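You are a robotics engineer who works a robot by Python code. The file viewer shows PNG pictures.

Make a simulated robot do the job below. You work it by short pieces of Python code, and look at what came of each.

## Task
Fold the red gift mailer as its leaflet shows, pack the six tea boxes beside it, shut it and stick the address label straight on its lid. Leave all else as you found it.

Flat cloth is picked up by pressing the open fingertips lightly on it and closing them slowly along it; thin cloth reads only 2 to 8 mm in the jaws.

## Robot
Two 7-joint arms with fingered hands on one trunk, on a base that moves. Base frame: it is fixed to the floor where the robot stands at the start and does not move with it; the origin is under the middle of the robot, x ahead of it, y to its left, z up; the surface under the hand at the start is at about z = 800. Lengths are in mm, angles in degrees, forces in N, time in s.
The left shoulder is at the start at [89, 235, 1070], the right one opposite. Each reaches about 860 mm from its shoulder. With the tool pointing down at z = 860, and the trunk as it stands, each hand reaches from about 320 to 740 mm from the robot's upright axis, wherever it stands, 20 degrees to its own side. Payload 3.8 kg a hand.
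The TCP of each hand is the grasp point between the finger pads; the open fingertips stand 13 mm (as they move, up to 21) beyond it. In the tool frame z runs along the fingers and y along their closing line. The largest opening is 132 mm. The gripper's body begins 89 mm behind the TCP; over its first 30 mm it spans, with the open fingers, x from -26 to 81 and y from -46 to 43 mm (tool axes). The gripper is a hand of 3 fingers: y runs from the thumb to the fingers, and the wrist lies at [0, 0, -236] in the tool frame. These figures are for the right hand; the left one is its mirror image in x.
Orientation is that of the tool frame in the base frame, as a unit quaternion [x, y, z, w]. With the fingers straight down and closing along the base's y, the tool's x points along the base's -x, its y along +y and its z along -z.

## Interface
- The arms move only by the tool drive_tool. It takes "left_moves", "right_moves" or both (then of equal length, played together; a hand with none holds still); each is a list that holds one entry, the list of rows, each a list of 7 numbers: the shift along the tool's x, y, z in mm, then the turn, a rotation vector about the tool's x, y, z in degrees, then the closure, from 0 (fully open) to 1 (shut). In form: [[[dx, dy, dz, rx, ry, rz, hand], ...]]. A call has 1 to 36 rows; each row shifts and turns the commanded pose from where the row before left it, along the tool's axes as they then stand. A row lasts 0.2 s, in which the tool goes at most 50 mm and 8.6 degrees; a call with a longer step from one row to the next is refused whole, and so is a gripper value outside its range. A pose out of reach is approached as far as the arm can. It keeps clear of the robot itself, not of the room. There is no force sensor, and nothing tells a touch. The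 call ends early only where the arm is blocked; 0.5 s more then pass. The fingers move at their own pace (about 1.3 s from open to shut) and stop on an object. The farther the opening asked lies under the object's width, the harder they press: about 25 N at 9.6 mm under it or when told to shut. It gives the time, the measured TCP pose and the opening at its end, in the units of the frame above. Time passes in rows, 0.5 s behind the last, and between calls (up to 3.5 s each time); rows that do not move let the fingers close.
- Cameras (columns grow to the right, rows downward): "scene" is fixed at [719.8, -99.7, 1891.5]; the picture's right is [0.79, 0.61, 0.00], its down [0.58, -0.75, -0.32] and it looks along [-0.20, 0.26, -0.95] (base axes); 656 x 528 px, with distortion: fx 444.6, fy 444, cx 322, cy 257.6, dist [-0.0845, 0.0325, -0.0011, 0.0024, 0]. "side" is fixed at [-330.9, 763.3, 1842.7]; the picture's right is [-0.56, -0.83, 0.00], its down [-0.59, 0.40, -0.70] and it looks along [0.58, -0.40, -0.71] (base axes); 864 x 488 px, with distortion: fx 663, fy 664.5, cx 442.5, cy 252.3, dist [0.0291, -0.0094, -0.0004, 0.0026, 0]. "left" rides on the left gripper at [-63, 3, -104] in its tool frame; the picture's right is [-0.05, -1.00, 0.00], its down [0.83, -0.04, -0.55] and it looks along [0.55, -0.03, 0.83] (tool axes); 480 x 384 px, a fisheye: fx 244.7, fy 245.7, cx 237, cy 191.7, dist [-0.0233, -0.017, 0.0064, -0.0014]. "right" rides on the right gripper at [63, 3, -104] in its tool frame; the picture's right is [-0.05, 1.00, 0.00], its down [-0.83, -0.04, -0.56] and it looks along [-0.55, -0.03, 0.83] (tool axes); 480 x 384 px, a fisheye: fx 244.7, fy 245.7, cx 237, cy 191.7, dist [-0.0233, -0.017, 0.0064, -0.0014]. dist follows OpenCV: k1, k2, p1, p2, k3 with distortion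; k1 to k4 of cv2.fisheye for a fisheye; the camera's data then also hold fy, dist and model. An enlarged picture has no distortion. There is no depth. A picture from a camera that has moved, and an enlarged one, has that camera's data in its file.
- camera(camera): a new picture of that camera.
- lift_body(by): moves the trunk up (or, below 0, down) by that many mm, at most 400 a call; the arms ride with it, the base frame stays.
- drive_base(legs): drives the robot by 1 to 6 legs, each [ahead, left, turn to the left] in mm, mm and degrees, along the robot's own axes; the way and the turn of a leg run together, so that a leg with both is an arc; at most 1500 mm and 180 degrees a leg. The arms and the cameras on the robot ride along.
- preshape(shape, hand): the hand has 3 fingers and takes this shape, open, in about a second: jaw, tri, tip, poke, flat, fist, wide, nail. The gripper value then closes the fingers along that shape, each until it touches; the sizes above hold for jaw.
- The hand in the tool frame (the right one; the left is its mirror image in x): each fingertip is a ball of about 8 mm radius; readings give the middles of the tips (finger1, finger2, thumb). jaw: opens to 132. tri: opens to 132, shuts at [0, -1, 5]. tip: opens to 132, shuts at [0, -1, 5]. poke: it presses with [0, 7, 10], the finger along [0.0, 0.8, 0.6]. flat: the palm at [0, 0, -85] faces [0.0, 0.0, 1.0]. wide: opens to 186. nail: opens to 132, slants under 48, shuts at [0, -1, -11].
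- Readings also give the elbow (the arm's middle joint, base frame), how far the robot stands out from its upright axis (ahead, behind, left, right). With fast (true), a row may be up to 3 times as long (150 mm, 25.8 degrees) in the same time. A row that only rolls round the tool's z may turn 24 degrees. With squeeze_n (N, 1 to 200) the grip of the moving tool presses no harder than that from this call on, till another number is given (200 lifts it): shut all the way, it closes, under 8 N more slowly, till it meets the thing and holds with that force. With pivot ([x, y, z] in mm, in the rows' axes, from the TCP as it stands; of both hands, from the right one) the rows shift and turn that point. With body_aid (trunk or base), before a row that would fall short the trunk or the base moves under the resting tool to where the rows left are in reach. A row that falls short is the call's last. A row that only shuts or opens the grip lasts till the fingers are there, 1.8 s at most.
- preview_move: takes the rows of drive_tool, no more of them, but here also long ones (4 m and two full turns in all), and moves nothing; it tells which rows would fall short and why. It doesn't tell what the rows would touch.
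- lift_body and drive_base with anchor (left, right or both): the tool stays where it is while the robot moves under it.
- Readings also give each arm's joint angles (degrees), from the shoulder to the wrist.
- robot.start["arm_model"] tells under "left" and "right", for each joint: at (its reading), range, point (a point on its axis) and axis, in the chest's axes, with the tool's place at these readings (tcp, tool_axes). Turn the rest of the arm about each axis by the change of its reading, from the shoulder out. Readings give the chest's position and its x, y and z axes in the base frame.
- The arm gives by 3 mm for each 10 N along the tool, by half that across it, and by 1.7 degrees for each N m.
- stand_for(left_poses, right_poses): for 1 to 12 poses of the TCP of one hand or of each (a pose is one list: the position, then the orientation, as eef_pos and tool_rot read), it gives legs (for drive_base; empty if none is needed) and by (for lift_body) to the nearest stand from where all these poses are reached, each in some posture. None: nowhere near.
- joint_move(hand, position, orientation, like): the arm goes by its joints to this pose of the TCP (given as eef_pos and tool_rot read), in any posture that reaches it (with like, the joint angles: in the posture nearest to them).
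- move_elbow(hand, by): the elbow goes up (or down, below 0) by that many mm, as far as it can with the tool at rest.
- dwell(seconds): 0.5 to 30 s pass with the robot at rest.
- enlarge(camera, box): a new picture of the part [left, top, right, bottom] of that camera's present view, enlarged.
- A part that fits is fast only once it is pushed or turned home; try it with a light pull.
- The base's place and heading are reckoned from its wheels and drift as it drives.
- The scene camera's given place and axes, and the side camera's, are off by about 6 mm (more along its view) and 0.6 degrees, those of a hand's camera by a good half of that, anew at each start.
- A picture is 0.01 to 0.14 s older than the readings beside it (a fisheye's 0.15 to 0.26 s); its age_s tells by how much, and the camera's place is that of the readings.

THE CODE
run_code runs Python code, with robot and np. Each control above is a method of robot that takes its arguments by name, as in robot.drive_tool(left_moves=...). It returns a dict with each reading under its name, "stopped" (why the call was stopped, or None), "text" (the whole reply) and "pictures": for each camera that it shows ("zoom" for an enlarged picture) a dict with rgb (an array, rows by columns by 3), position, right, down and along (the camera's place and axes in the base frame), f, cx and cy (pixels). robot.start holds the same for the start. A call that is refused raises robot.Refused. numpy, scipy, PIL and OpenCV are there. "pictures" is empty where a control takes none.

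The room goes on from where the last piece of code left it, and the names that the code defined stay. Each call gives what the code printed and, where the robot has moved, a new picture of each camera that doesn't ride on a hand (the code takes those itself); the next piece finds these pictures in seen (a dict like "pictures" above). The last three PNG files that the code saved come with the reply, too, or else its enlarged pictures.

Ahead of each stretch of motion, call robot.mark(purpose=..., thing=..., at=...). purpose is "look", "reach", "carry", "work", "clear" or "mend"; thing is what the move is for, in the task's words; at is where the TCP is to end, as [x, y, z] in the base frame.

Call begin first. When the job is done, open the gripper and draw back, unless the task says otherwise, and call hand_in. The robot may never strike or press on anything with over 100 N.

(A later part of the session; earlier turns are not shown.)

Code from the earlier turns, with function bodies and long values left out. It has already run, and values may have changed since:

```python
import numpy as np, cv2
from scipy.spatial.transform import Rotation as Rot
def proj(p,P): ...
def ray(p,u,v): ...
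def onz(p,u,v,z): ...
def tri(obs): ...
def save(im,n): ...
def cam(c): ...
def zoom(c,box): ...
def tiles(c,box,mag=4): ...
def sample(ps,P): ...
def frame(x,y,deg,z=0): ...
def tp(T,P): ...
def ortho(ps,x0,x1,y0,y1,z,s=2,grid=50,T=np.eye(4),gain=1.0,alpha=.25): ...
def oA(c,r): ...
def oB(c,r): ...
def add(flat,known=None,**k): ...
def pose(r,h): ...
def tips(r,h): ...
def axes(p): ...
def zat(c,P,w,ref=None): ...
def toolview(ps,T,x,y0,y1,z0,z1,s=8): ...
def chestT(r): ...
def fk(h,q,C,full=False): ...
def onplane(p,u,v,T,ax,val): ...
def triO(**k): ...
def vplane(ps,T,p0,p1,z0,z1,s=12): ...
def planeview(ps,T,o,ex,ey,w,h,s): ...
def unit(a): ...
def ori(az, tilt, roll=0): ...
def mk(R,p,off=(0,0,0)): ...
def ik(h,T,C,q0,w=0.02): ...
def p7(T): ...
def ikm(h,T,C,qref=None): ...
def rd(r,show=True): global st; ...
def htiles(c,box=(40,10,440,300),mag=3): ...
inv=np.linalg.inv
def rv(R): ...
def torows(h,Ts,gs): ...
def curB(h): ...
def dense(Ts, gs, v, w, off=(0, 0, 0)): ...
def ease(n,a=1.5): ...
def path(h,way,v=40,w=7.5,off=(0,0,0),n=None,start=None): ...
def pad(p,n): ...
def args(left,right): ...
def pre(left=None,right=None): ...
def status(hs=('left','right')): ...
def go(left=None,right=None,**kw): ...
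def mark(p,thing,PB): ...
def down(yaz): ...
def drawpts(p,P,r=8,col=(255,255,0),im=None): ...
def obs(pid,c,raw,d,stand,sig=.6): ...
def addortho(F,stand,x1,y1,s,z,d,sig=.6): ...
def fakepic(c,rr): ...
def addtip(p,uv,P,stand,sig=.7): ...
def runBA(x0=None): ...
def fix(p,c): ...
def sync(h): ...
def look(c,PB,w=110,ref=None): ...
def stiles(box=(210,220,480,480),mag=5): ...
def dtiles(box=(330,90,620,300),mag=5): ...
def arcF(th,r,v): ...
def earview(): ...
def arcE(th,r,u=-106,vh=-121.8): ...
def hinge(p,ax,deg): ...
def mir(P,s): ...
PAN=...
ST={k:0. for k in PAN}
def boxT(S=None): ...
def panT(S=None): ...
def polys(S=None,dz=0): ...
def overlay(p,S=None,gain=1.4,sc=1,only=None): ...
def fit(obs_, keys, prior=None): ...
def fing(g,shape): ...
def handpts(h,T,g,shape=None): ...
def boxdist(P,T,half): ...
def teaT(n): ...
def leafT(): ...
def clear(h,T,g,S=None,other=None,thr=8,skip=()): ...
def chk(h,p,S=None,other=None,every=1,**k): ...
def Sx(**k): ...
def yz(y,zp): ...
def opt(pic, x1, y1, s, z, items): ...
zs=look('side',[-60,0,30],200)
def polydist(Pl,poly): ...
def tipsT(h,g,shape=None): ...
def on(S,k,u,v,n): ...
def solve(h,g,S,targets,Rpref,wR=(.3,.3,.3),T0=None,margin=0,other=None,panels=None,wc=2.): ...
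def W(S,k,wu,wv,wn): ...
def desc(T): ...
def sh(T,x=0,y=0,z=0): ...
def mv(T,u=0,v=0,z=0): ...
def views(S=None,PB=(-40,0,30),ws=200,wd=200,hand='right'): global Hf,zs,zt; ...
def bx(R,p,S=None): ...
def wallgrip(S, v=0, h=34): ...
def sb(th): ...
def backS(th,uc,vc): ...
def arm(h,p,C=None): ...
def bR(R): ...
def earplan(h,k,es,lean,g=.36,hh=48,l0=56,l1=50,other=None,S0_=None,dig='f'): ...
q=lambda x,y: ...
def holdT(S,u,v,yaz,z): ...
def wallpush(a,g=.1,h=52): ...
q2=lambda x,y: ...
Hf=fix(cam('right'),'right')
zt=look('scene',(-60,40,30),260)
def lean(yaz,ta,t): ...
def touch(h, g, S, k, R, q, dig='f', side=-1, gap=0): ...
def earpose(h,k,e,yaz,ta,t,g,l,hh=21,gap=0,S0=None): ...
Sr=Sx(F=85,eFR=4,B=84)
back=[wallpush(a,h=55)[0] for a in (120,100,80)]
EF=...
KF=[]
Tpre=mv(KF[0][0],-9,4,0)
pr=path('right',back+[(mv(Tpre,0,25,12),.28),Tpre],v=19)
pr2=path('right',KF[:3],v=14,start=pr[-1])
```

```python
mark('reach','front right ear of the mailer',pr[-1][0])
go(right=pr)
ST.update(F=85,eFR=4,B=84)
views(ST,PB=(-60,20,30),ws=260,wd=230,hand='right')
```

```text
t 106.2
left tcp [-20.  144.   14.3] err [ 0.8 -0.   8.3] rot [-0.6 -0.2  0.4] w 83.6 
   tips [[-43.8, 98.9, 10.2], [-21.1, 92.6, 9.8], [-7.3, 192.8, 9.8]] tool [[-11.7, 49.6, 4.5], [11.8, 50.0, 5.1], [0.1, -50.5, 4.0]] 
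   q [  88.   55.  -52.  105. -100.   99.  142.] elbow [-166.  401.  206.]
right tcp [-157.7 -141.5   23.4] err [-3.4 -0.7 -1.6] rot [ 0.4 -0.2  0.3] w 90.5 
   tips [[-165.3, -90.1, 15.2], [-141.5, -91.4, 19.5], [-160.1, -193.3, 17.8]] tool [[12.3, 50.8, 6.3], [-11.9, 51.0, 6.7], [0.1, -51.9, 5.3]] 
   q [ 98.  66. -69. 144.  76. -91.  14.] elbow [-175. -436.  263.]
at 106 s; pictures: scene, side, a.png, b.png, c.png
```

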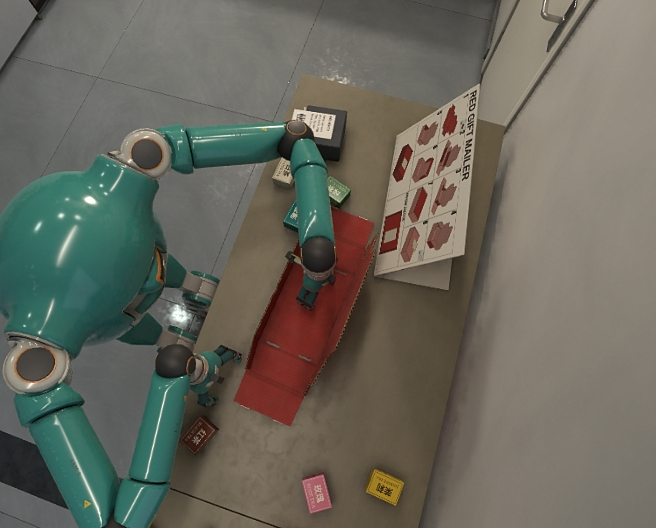

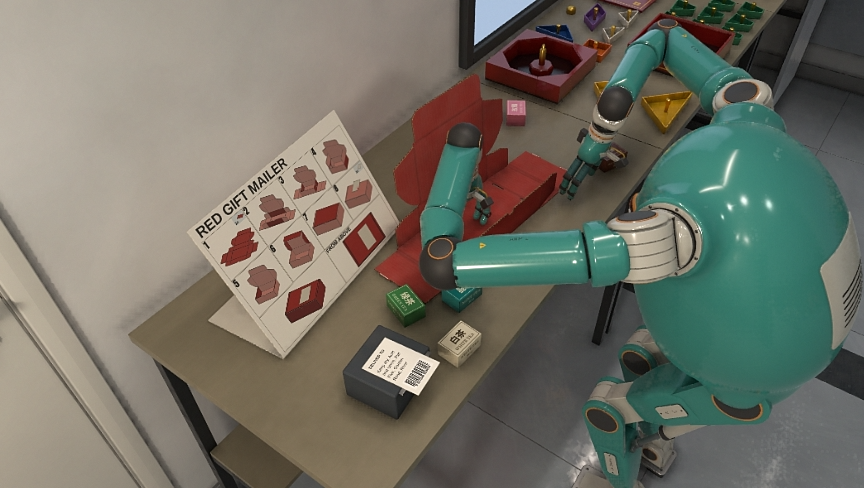

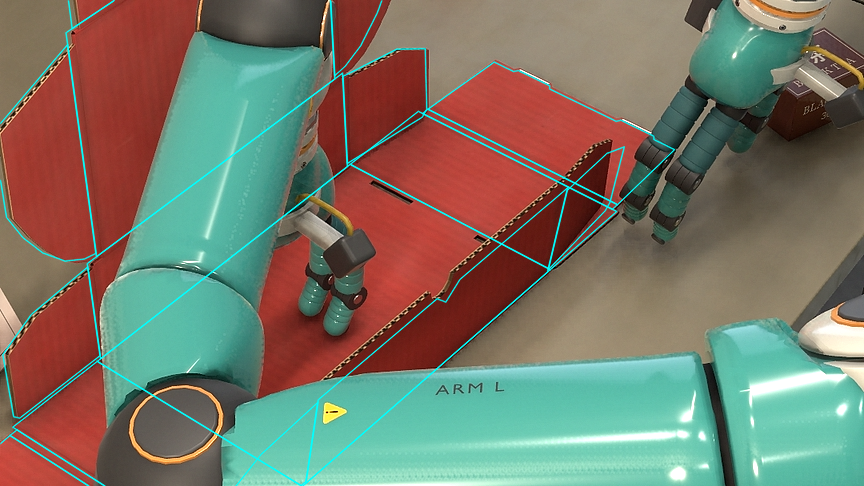

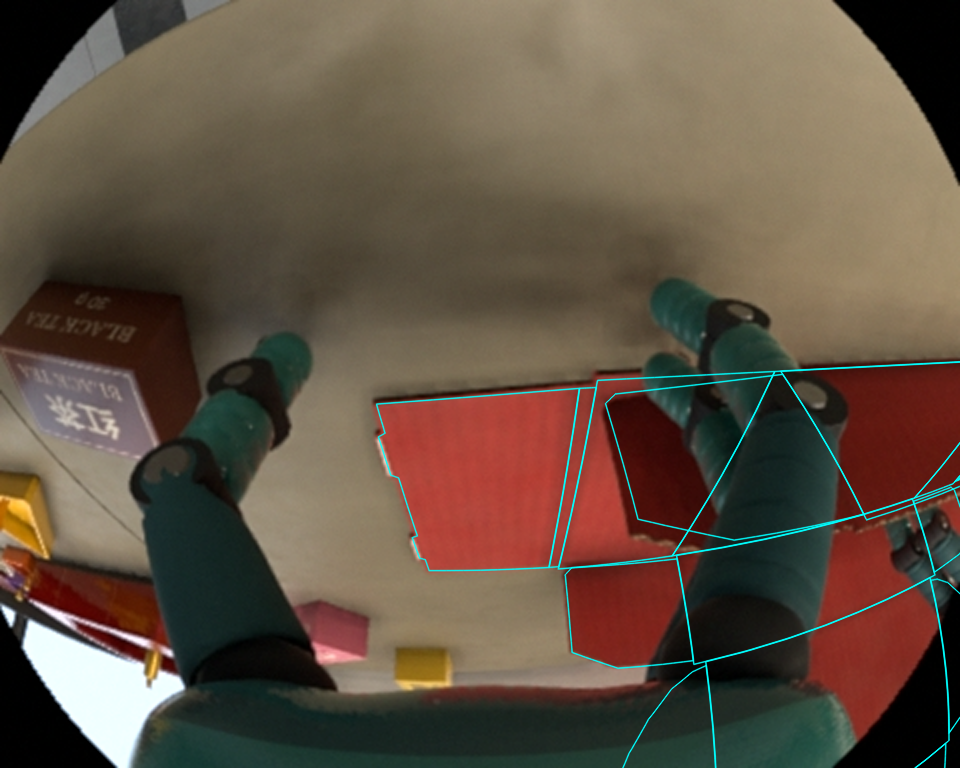

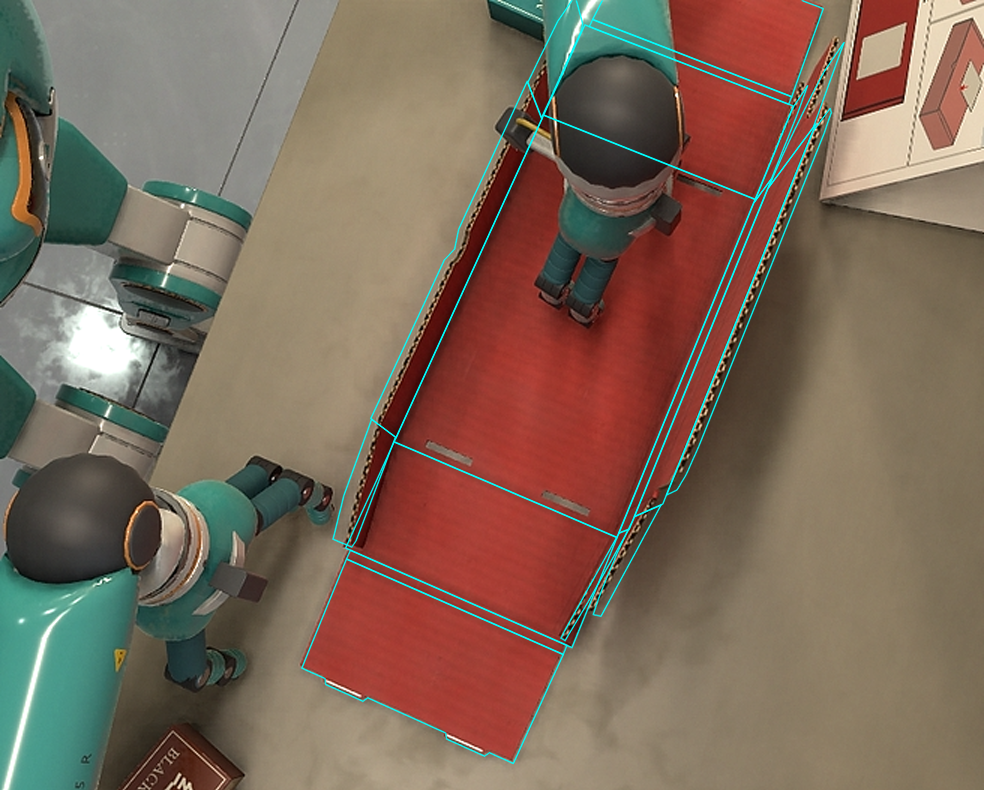

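```python
fit([(zt,'floor',(42,-117),q(566,503)),(zt,'floor',(-42,-117),q(449,453)),(zt,'IR',(73.3,-274.3),q(514,763)),(zt,'IR',(-73.3,-274.3),q(302,667)),(Hf,'IR',(-73.3,-274.3),q2(377,403)),(Hf,'eFR',(-133.6,-195,-1),q2(630,535)),(zt,'F',(-141,0,-1),q(457,250)),(zs,'F',(-141,0,-1),(444,298)),(zs,'eFR',(-133.6,-195,-1),(611,141)),(zt,'eFR',(-133.6,-195,-1),q(349,543)),(zs,'IR',(73.3,-274.3),(495,62))],['u','v','yaw','F','eFR'])
ST['B']=85
Sr=Sx()
EF=[(8,90,0,11,61,.28,17),(25,91,0,11,59,.2,19),(50,94,0,9,55,0,22),(75,100,10,6,53,0,25),(100,106,20,3,53,0,27),(120,112,30,0,55,0,28),(141,118,200,3,57,0,28)]
KF=[]
for e,ya,ta,t,l,g,hh in EF:
    T,S,n,p=earpose('right','eFR',e,ya,ta,t,g,l,hh,S0=Sr);KF.append((mv(T,2,0,1),g))
    print(e,n,p,clear('right',T,g,S,thr=7,skip=('eFR',)))
pr=path('right',KF[:3],v=13)
mark('work','front right ear of the mailer',pr[-1][0])
go(right=pr)
ST['eFR']=50
views(ST,PB=(-60,0,30),ws=220,wd=200,hand='right')
```

```text
{'u': -30.3, 'v': 86.7, 'yaw': -3.7, 'F': 89.4, 'eFR': 9.7} res [-0.1  0.5 -0.4  0.8 -0.5 -0.7 -0.5  0.5 -0.8  0.3  1.1 -0.2  0.  -0.  -0.8  1.  -0.7 -0.3 -0.7  0.9 -1.1  0.1]
8 f2tip [ -99. -183.  -10.] {}
25 f2tip [-101. -184.  -10.] {}
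50 f2tip [-104. -184.  -10.] {}
75 f2tip [-106. -184.  -10.] {}
100 f2tip [-107. -185.  -10.] {}
120 f1tip [-108. -163.  -10.] {}
141 f1tip [-109. -166.  -10.] {}
t 108.1
left tcp [-20.  143.7  14.5] err [ 0.8 -0.3  8.5] rot [-0.5  0.   0.4] w 86.3 
   tips [[-43.8, 98.6, 10.4], [-22.3, 88.9, 10.4], [-7.5, 194.4, 10.1]] tool [[-11.7, 49.6, 4.5], [11.5, 53.6, 4.6], [-0.6, -52.3, 4.0]] 
   q [  88.   55.  -53.  105. -100.   99.  141.] elbow [-166.  404.  208.]
right tcp [ -91.3 -155.7   29.3] err [-2.1 -1.8 -0.8] rot [-0.1  0.3 -0. ] w 132.0 
   tips [[-102.6, -81.2, 21.4], [-78.4, -77.6, 24.7], [-91.5, -231.1, 26.9]] tool [[11.9, 74.7, 5.2], [-12.6, 78.1, 5.5], [1.0, -75.3, 3.3]] 
   q [ 98.  68. -68. 130.  79. -88.  -5.] elbow [-183. -446.  273.]
at 108 s; pictures: scene, side, a.png, b.png, c.png
```

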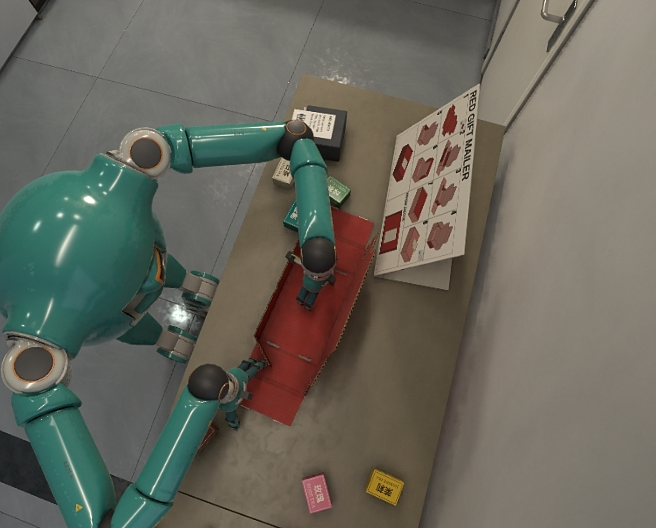

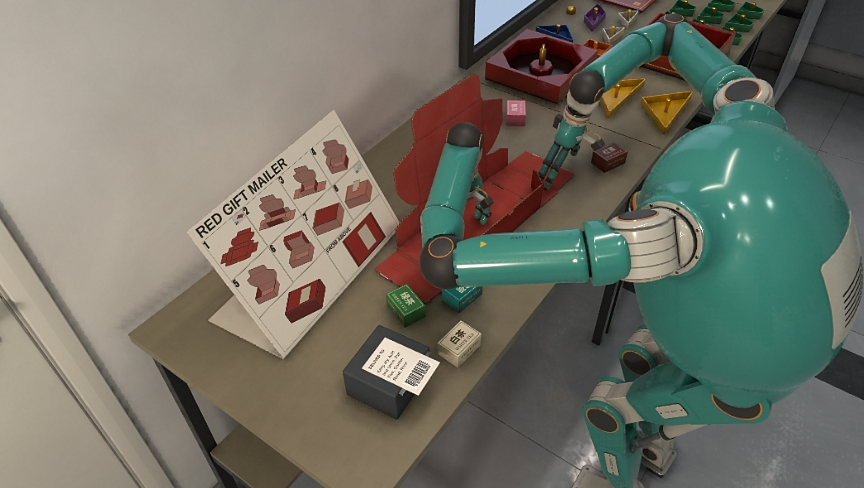

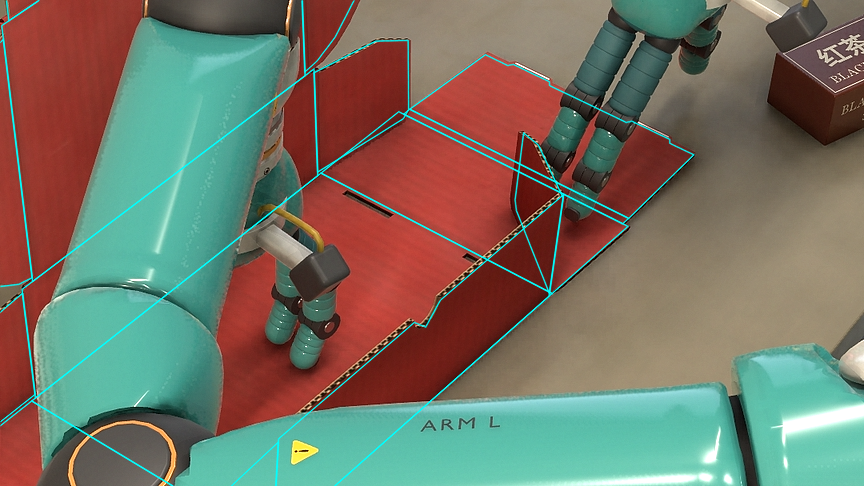

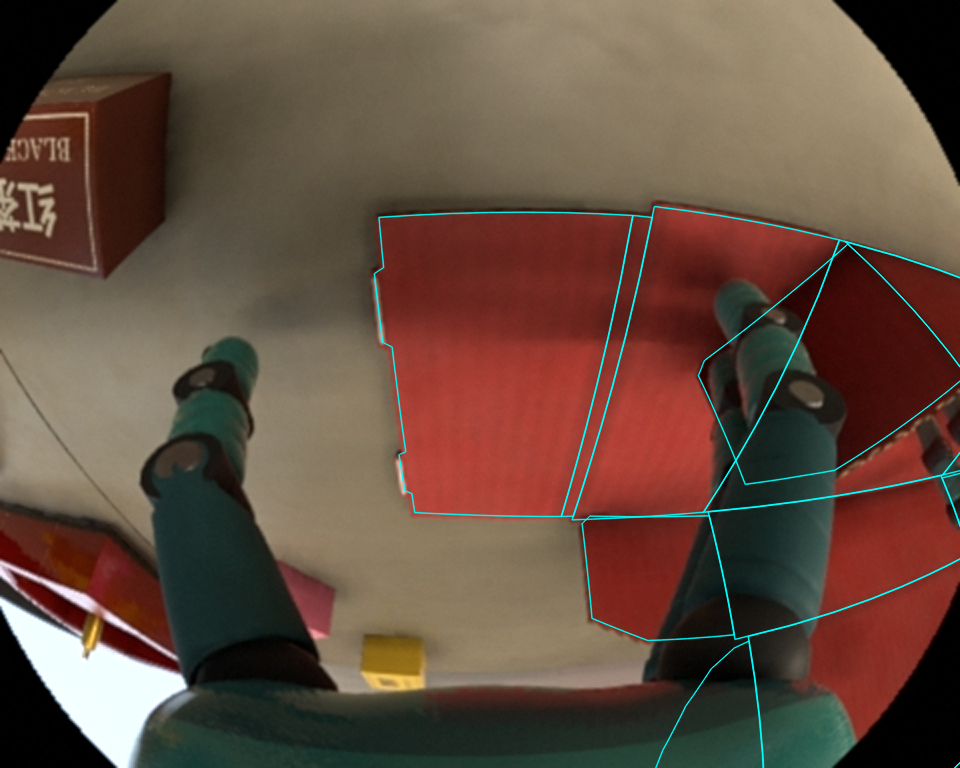

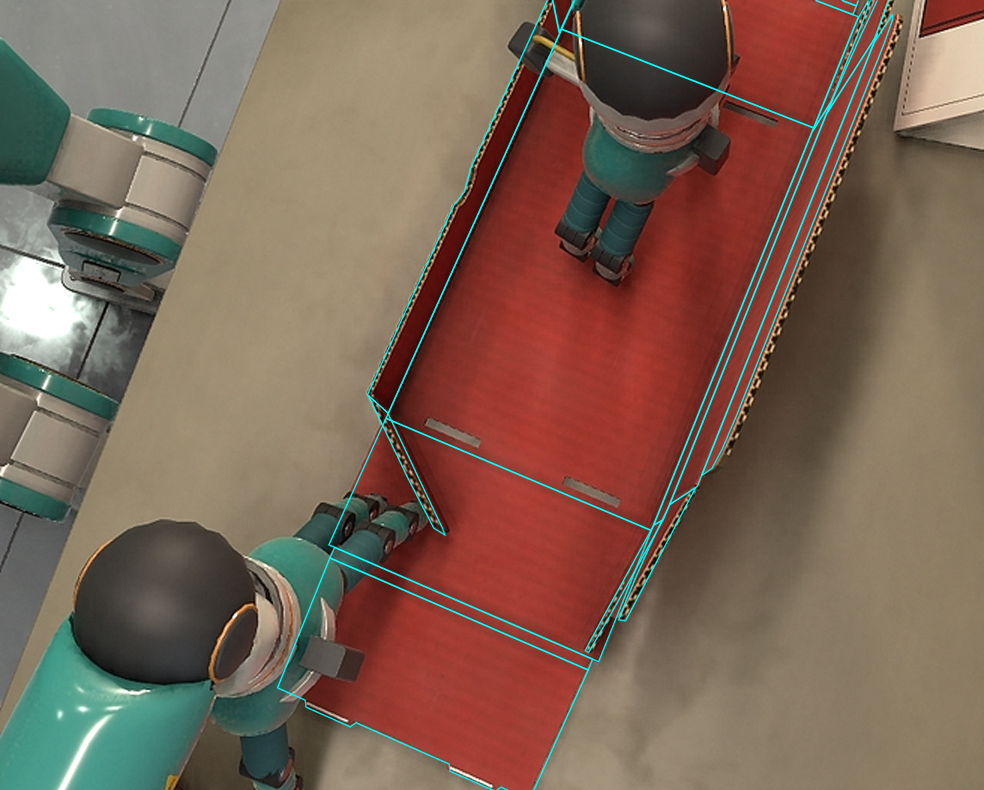

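```python
pr=path('right',KF[3:5],v=12)
mark('work','front right ear of the mailer',KF[-1][0])
go(right=pr)
ST['eFR']=100
views(ST,PB=(-60,0,30),ws=220,wd=200,hand='right')
```

```text
t 110.0
left tcp [-20.  143.7  14.5] err [ 0.8 -0.3  8.5] rot [-0.2 -0.2  0.3] w 84.5 
   tips [[-43.9, 98.6, 10.1], [-21.7, 92.2, 9.7], [-6.7, 193.7, 9.6]] tool [[-11.7, 49.6, 4.5], [11.3, 50.2, 5.0], [0.2, -51.8, 4.8]] 
   q [  88.   55.  -53.  105. -100.   99.  141.] elbow [-166.  404.  208.]
right tcp [ -48.6 -106.1   34.6] err [-2.3  0.4  0.3] rot [ 0.  -0.2  0.3] w 131.9 
   tips [[-76.2, -35.7, 29.0], [-53.3, -31.3, 31.3], [-33.0, -179.7, 31.0]] tool [[11.9, 74.7, 5.2], [-11.5, 74.0, 4.2], [1.0, -75.3, 3.3]] 
   q [102.  57. -68. 113.  86. -89. -24.] elbow [-150. -398.  267.]
at 110 s; pictures: scene, side, a.png, b.png, c.png
```

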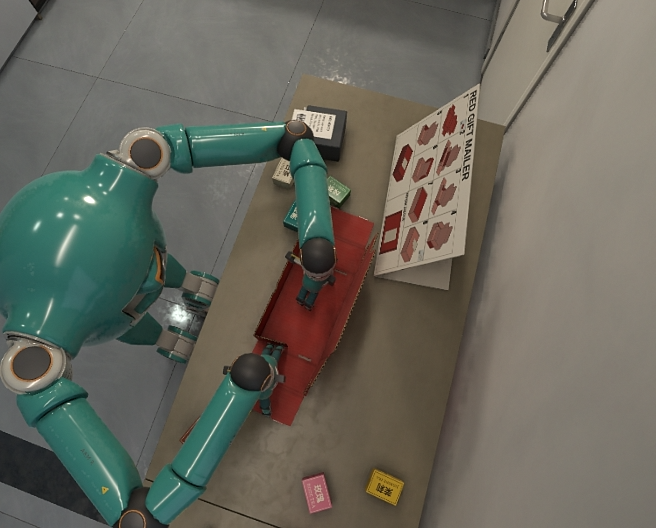

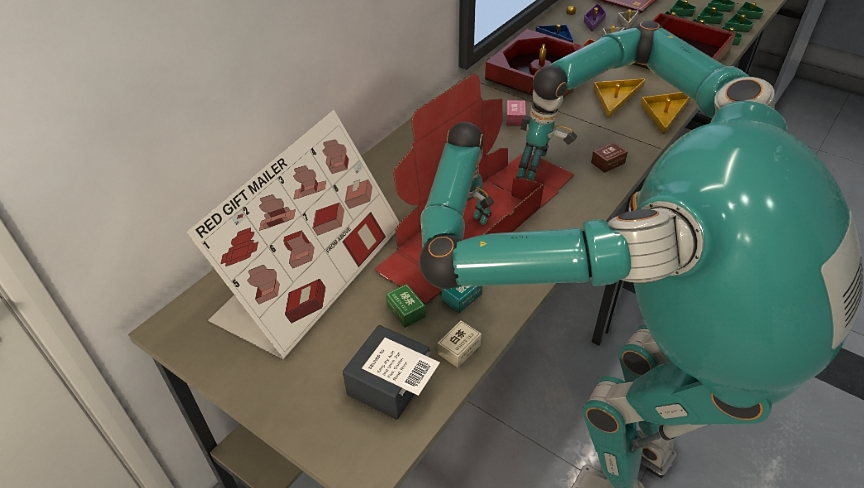

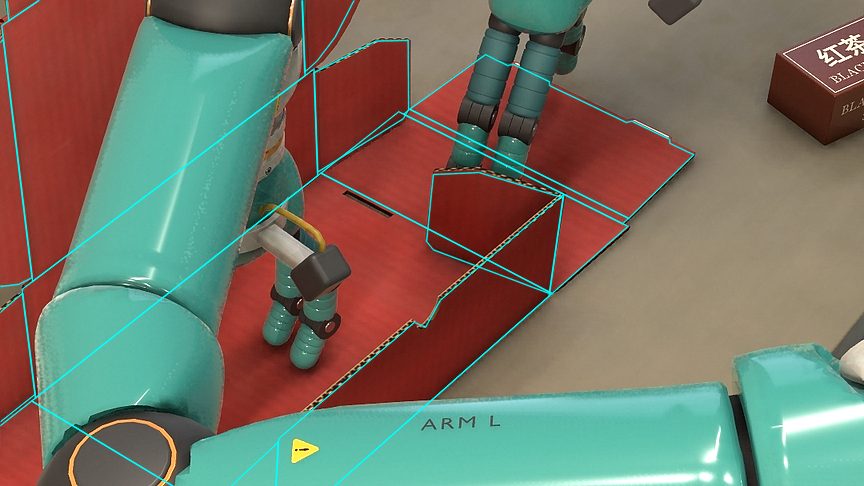

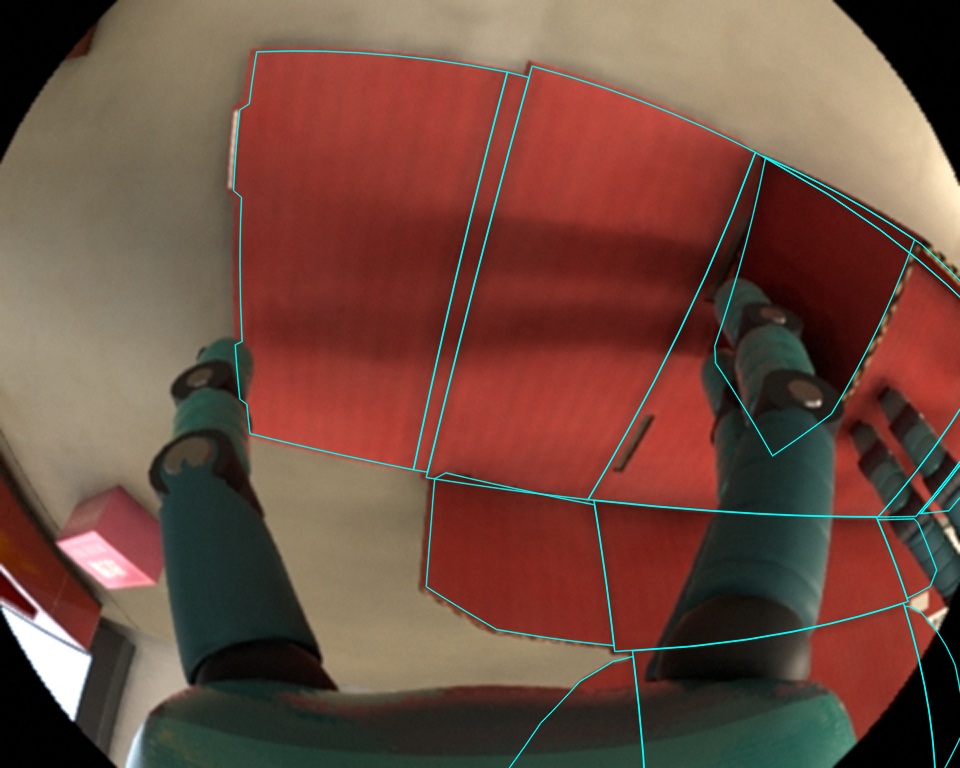

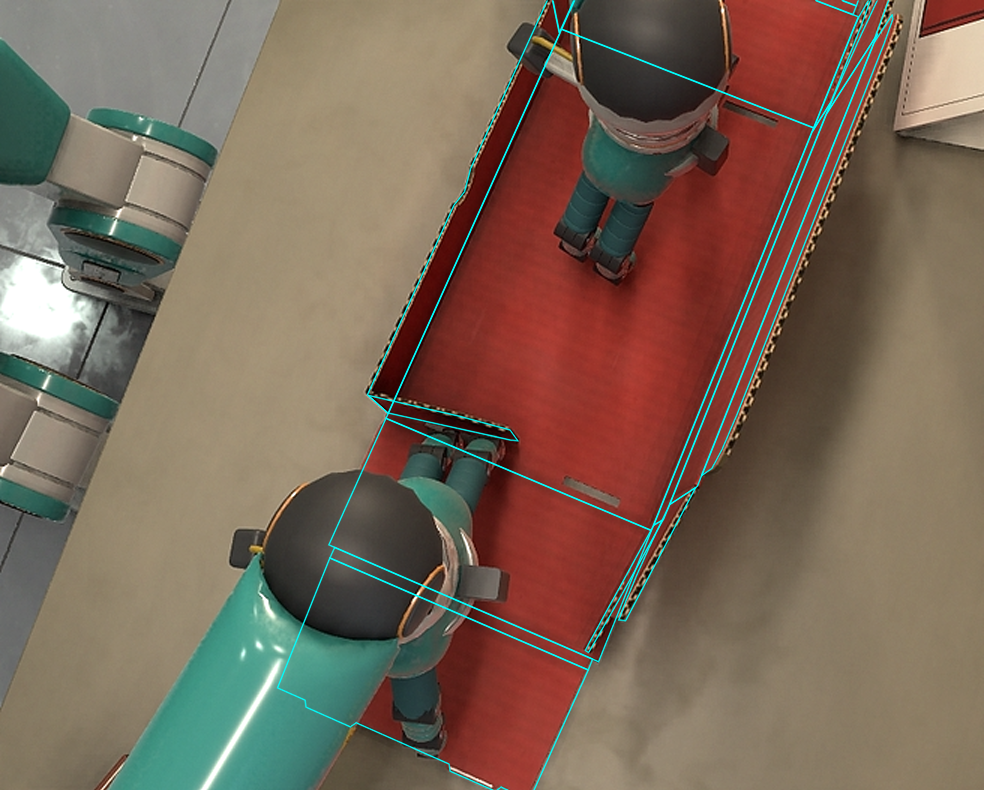

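```python
T137=mv(earpose('right','eFR',137,117,200,2,0,57,28,S0=Sr)[0],2,0,1)
pr=path('right',[KF[5],T137],v=13)
pr+=path('right',[KF[5],KF[4],mv(KF[4][0],4,-24,2)],v=20,start=pr[-1])
mark('work','front right ear of the mailer',T137)
go(right=pr)
ST['eFR']=90
views(ST,PB=(-60,0,30),ws=220,wd=200,hand='right')
```

```text
t 112.4
left tcp [-20.1 143.8  14.4] err [ 0.7 -0.2  8.4] rot [-0.6 -0.1  0.2] w 85.5 
   tips [[-44.0, 98.8, 10.4], [-21.9, 92.3, 10.0], [-7.1, 194.6, 10.2]] tool [[-11.7, 49.6, 4.5], [11.3, 50.2, 5.0], [-0.4, -52.5, 3.7]] 
   q [  89.   55.  -52.  105. -100.   99.  142.] elbow [-164.  404.  205.]
right tcp [ -42.8 -128.6   35.2] err [-0.4  2.  -1.1] rot [0.1 0.1 0.3] w 131.8 
   tips [[-70.4, -58.2, 29.9], [-47.5, -53.8, 32.1], [-27.1, -202.2, 31.4]] tool [[11.9, 74.7, 5.2], [-11.5, 74.0, 4.2], [1.0, -75.3, 3.3]] 
   q [102.  61. -68. 113.  87. -88. -27.] elbow [-159. -416.  275.]
at 112 s; pictures: scene, side, a.png, b.png, c.png
```

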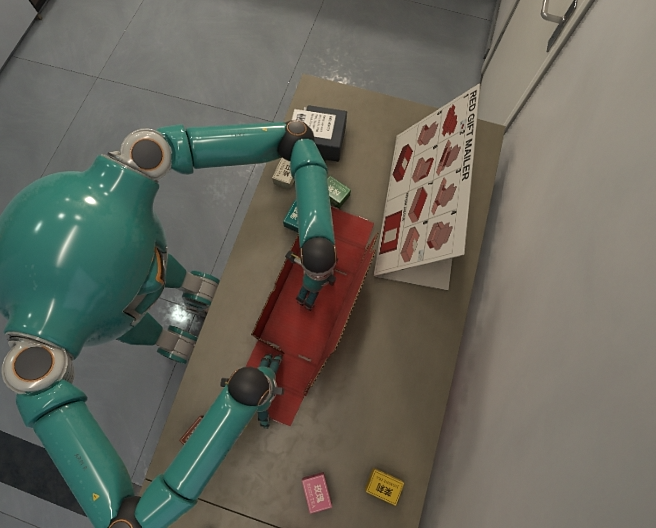

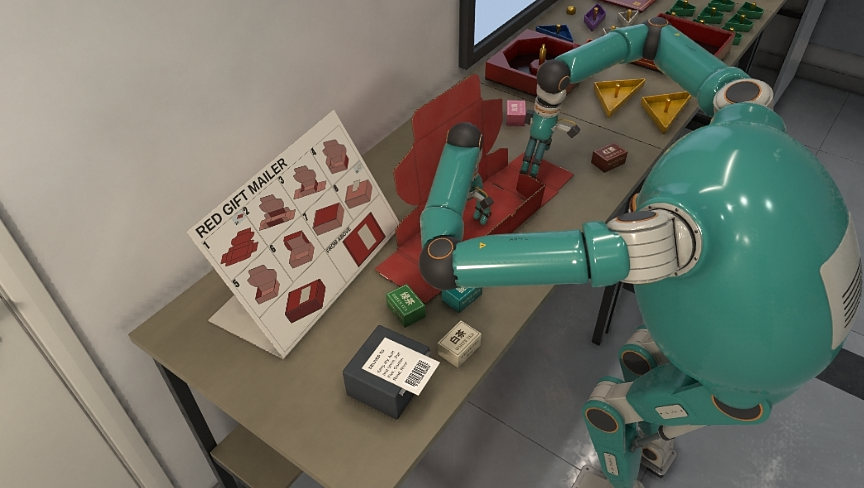

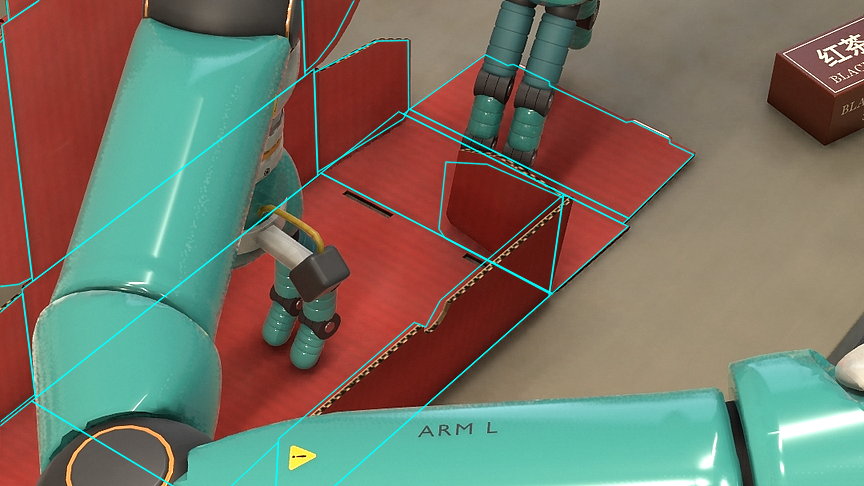

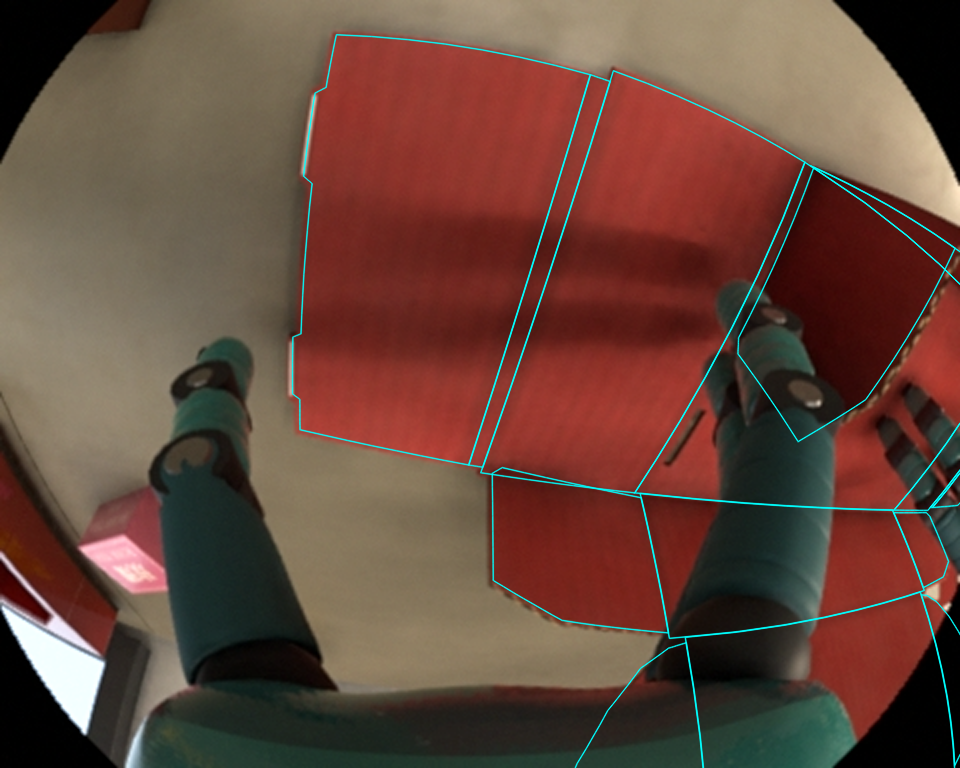

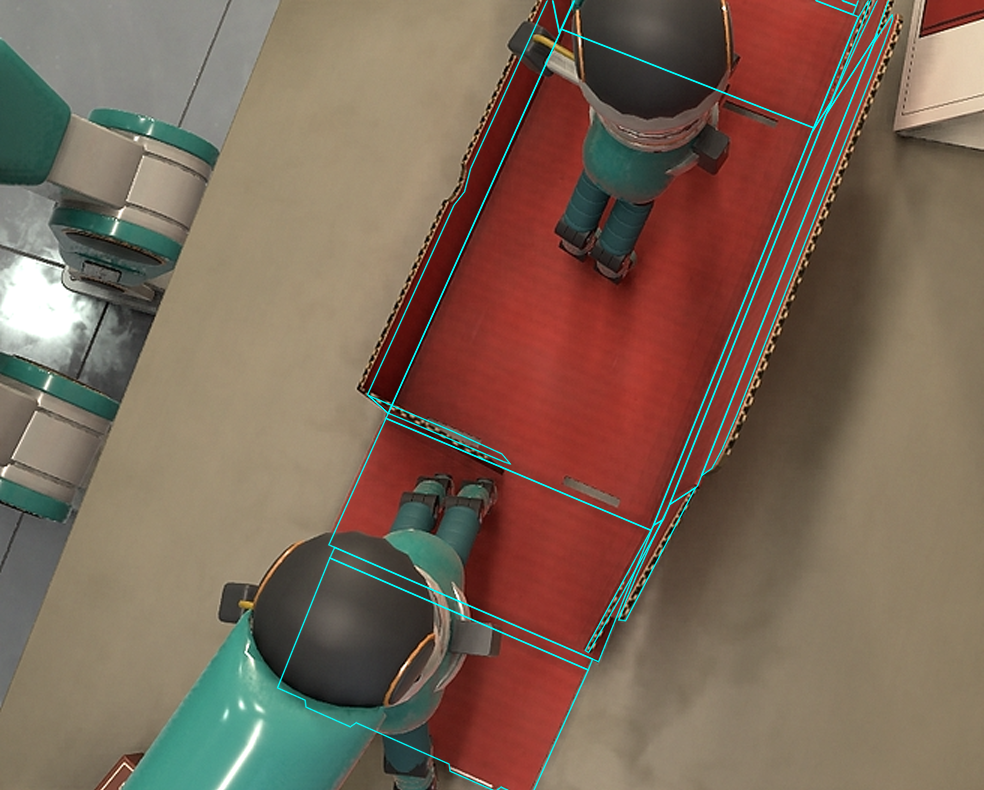

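```python
fit([(zt,'F',(-141,0,-1),q(453,192)),(zt,'F',(-151.7,-120.2,-1),q(361,389)),(zs,'F',(-151.7,-120.2,-1),(570,200)),(zs,'eFR',(-133.6,-195,-1),(461,150)),(zs,'eFR',(-86,-195,0),(447,216)),(zt,'eFR',(-86,-195,-1),q(504,469))],['F','eFR'])
Sr=Sx()
EB=[(7,90,180,11,61,.28,17),(25,89,180,11,59,.2,19),(50,86,180,9,55,0,22),(75,80,170,6,53,0,25),(100,74,160,3,53,0,27),(120,68,150,0,55,0,28),(141,62,-20,2,57,0,28)]
KB=[]
for e,ya,ta,t,l,g,hh in EB:
    T,S,n,p=earpose('right','eBR',e,ya,ta,t,g,l,hh,S0=Sr);KB.append((mv(T,0,0,1),g))
    print(e,n,p,clear('right',T,g,S,thr=18,skip=('eBR','SR','TR','IR','table','floor')),arm('right',[(T,g)])[0])
K0=KB[0][0]
pr=path('right',[(mv(K0,-62,-34,8),.25),(mv(K0,-15,-42,4),.28),mv(K0,14,-28,0),mv(K0,10,0,0)],v=26)
chk('right',pr,Sr,thr=12,skip=('SR','TR','IR','table'))
pr2=path('right',KB[:3],v=13,start=pr[-1]);print(len(pr),len(pr2))
```

```text
{'F': 85.5, 'eFR': 86.0} res [ 1.4 -2.2 -2.2  0.6  1.3 -0.5 -1.1  1.2 -0.6  0.8 -0.5  1.9]
7 f1tip [  98. -183.  -10.] {} (array([104.,  50., -69.,  73.,  95., -97., -40.]), array([-132., -356.,  256.]), np.float64(0.1))
25 f1m [ 123. -181.  -12.] {} (array([103.,  53., -69.,  80.,  96., -97., -35.]), array([-139., -373.,  259.]), np.float64(0.1))
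50 f1tip [ 103. -184.  -10.] {} (array([103.,  57., -68.,  91.,  96., -95., -25.]), array([-150., -395.,  265.]), np.float64(0.0))
75 f1tip [ 105. -184.  -10.] {} (array([103.,  58., -68., 100.,  95., -92., -12.]), array([-152., -399.,  268.]), np.float64(0.0))
100 f1tip [ 106. -185.  -10.] {'eFR:f1tip': 16.9, 'eFR:f1d': 16.4, 'eFR:f1m': 15.7} (array([104.,  56., -69., 104.,  92., -91.,   1.]), array([-145., -386.,  268.]), np.float64(0.0))
120 f2tip [ 109. -163.  -10.] {} (array([105.,  53., -69., 106.,  89., -91.,  13.]), array([-137., -368.,  268.]), np.float64(0.0))
141 f2tip [ 109. -166.  -10.] {} (array([106.,  49., -70., 105.,  87., -92.,  22.]), array([-129., -348.,  265.]), np.float64(0.1))
8 {'eBR:f1tip': 9.7, 'eBR:f1d': 9.9, 'eBR:f1m': 10.2}
9 7
at 112 s; pictures: none, as the robot has not moved
```

```python
mark('work','back right ear of the mailer',pr2[-1][0])
go(right=pr+pr2)
ST['eBR']=50
views(ST,PB=(-20,0,30),ws=220,wd=200,hand='right')
```

```text
t 116.8
left tcp [-20.  144.2  14.5] err [0.9 0.2 8.5] rot [-0.4 -0.   0.3] w 86.2 
   tips [[-44.7, 98.3, 9.5], [-21.7, 92.7, 9.8], [-7.2, 194.7, 9.1]] tool [[-12.4, 50.6, 5.3], [11.3, 50.2, 5.0], [-0.4, -52.1, 5.1]] 
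   q [  89.   55.  -52.  105. -100.  100.  141.] elbow [-165.  403.  203.]
right tcp [  -1.4 -159.4   31.6] err [-2.6  0.5 -0.7] rot [ 0.2 -0.3 -0. ] w 131.3 
   tips [[-3.9, -83.7, 27.7], [19.9, -86.7, 24.3], [-12.9, -233.9, 29.0]] tool [[11.9, 74.7, 5.2], [-12.3, 74.9, 5.0], [1.0, -75.3, 3.3]] 
   q [103.  58. -69.  92.  97. -94. -25.] elbow [-149. -396.  265.]
at 117 s; pictures: scene, side, a.png, b.png, c.png
```

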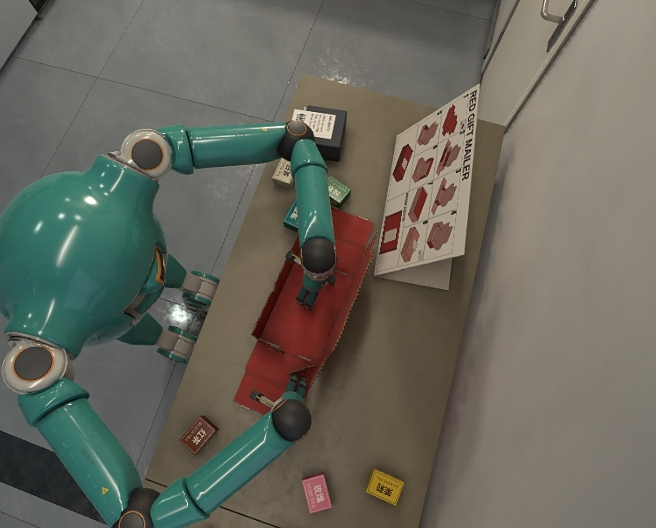

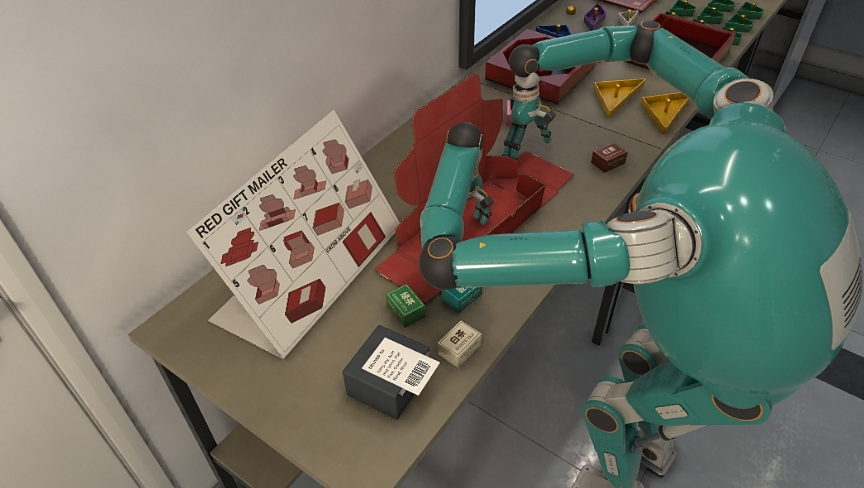

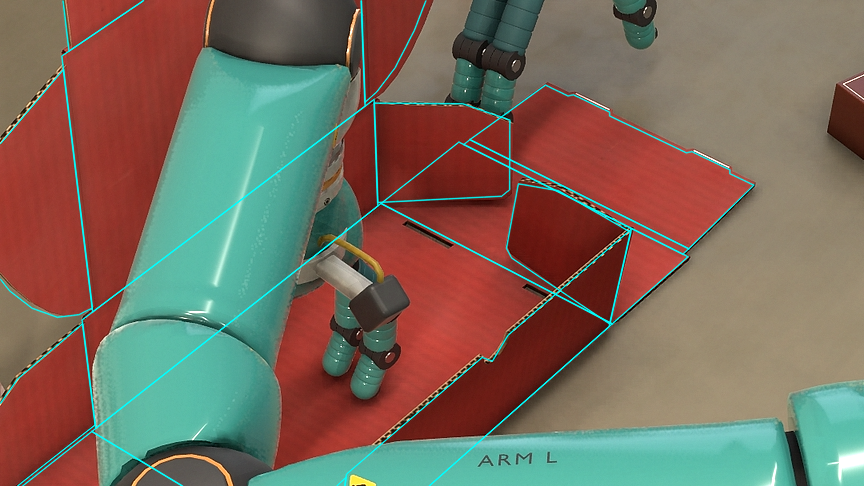

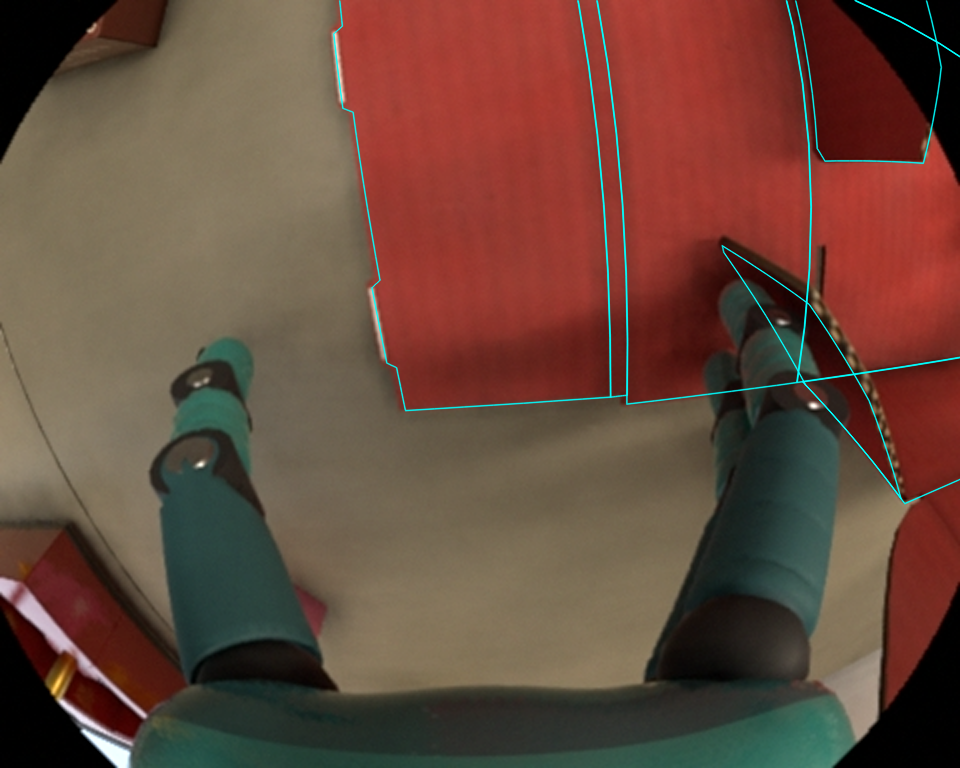

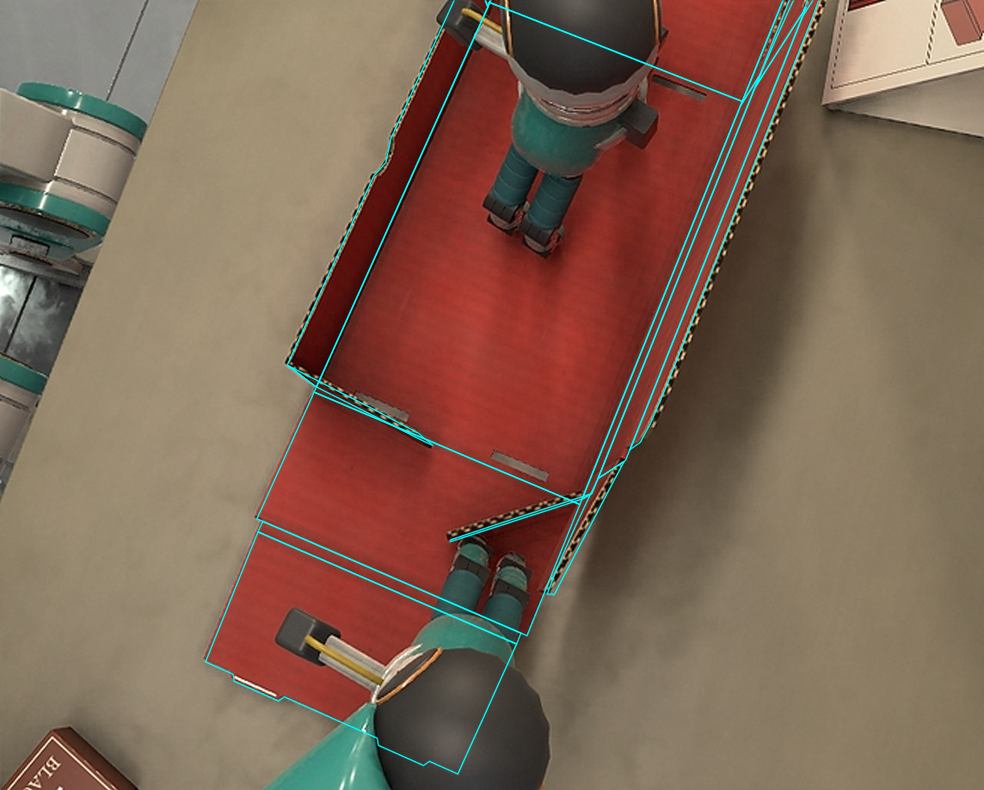

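```python
KB=[]
for e,ya,ta,t,l,g,hh in EB[3:]:
    T,S,n,p=earpose('right','eBR',e,ya,ta,t,g,l,23,S0=Sr);KB.append(mv(T,1,0,0))
pr=path('right',KB,v=13)
pr+=path('right',[mv(KB[2],0,0,-2),mv(KB[1],0,0,-4),mv(KB[1],-2,-28,-3)],v=20,start=pr[-1])
mark('work','back right ear of the mailer',KB[-1])
go(right=pr)
ST['eBR']=90
views(ST,PB=(-20,0,30),ws=220,wd=200,hand='right')
```

```text
t 120.3
left tcp [-20.2 143.4  14.1] err [ 0.6 -0.6  8.1] rot [-0.5  0.   0.2] w 85.3 
   tips [[-45.7, 95.0, 9.4], [-20.8, 91.7, 9.6], [-7.0, 193.5, 9.3]] tool [[-12.3, 53.3, 5.1], [12.6, 50.1, 4.9], [0.1, -51.8, 4.4]] 
   q [  89.   55.  -52.  105. -100.   99.  141.] elbow [-165.  403.  203.]
right tcp [ -38.9 -134.4   29.1] err [-2.7  0.9 -1.3] rot [0.3 0.  0.2] w 131.4 
   tips [[-25.5, -59.9, 25.1], [-3.6, -68.0, 24.1], [-65.1, -205.0, 25.3]] tool [[11.9, 74.7, 5.2], [-11.5, 74.4, 5.0], [1.0, -75.3, 3.3]] 
   q [102.  60. -70. 107.  92. -89.  -1.] elbow [-156. -410.  268.]
at 120 s; pictures: scene, side, a.png, b.png, c.png
```

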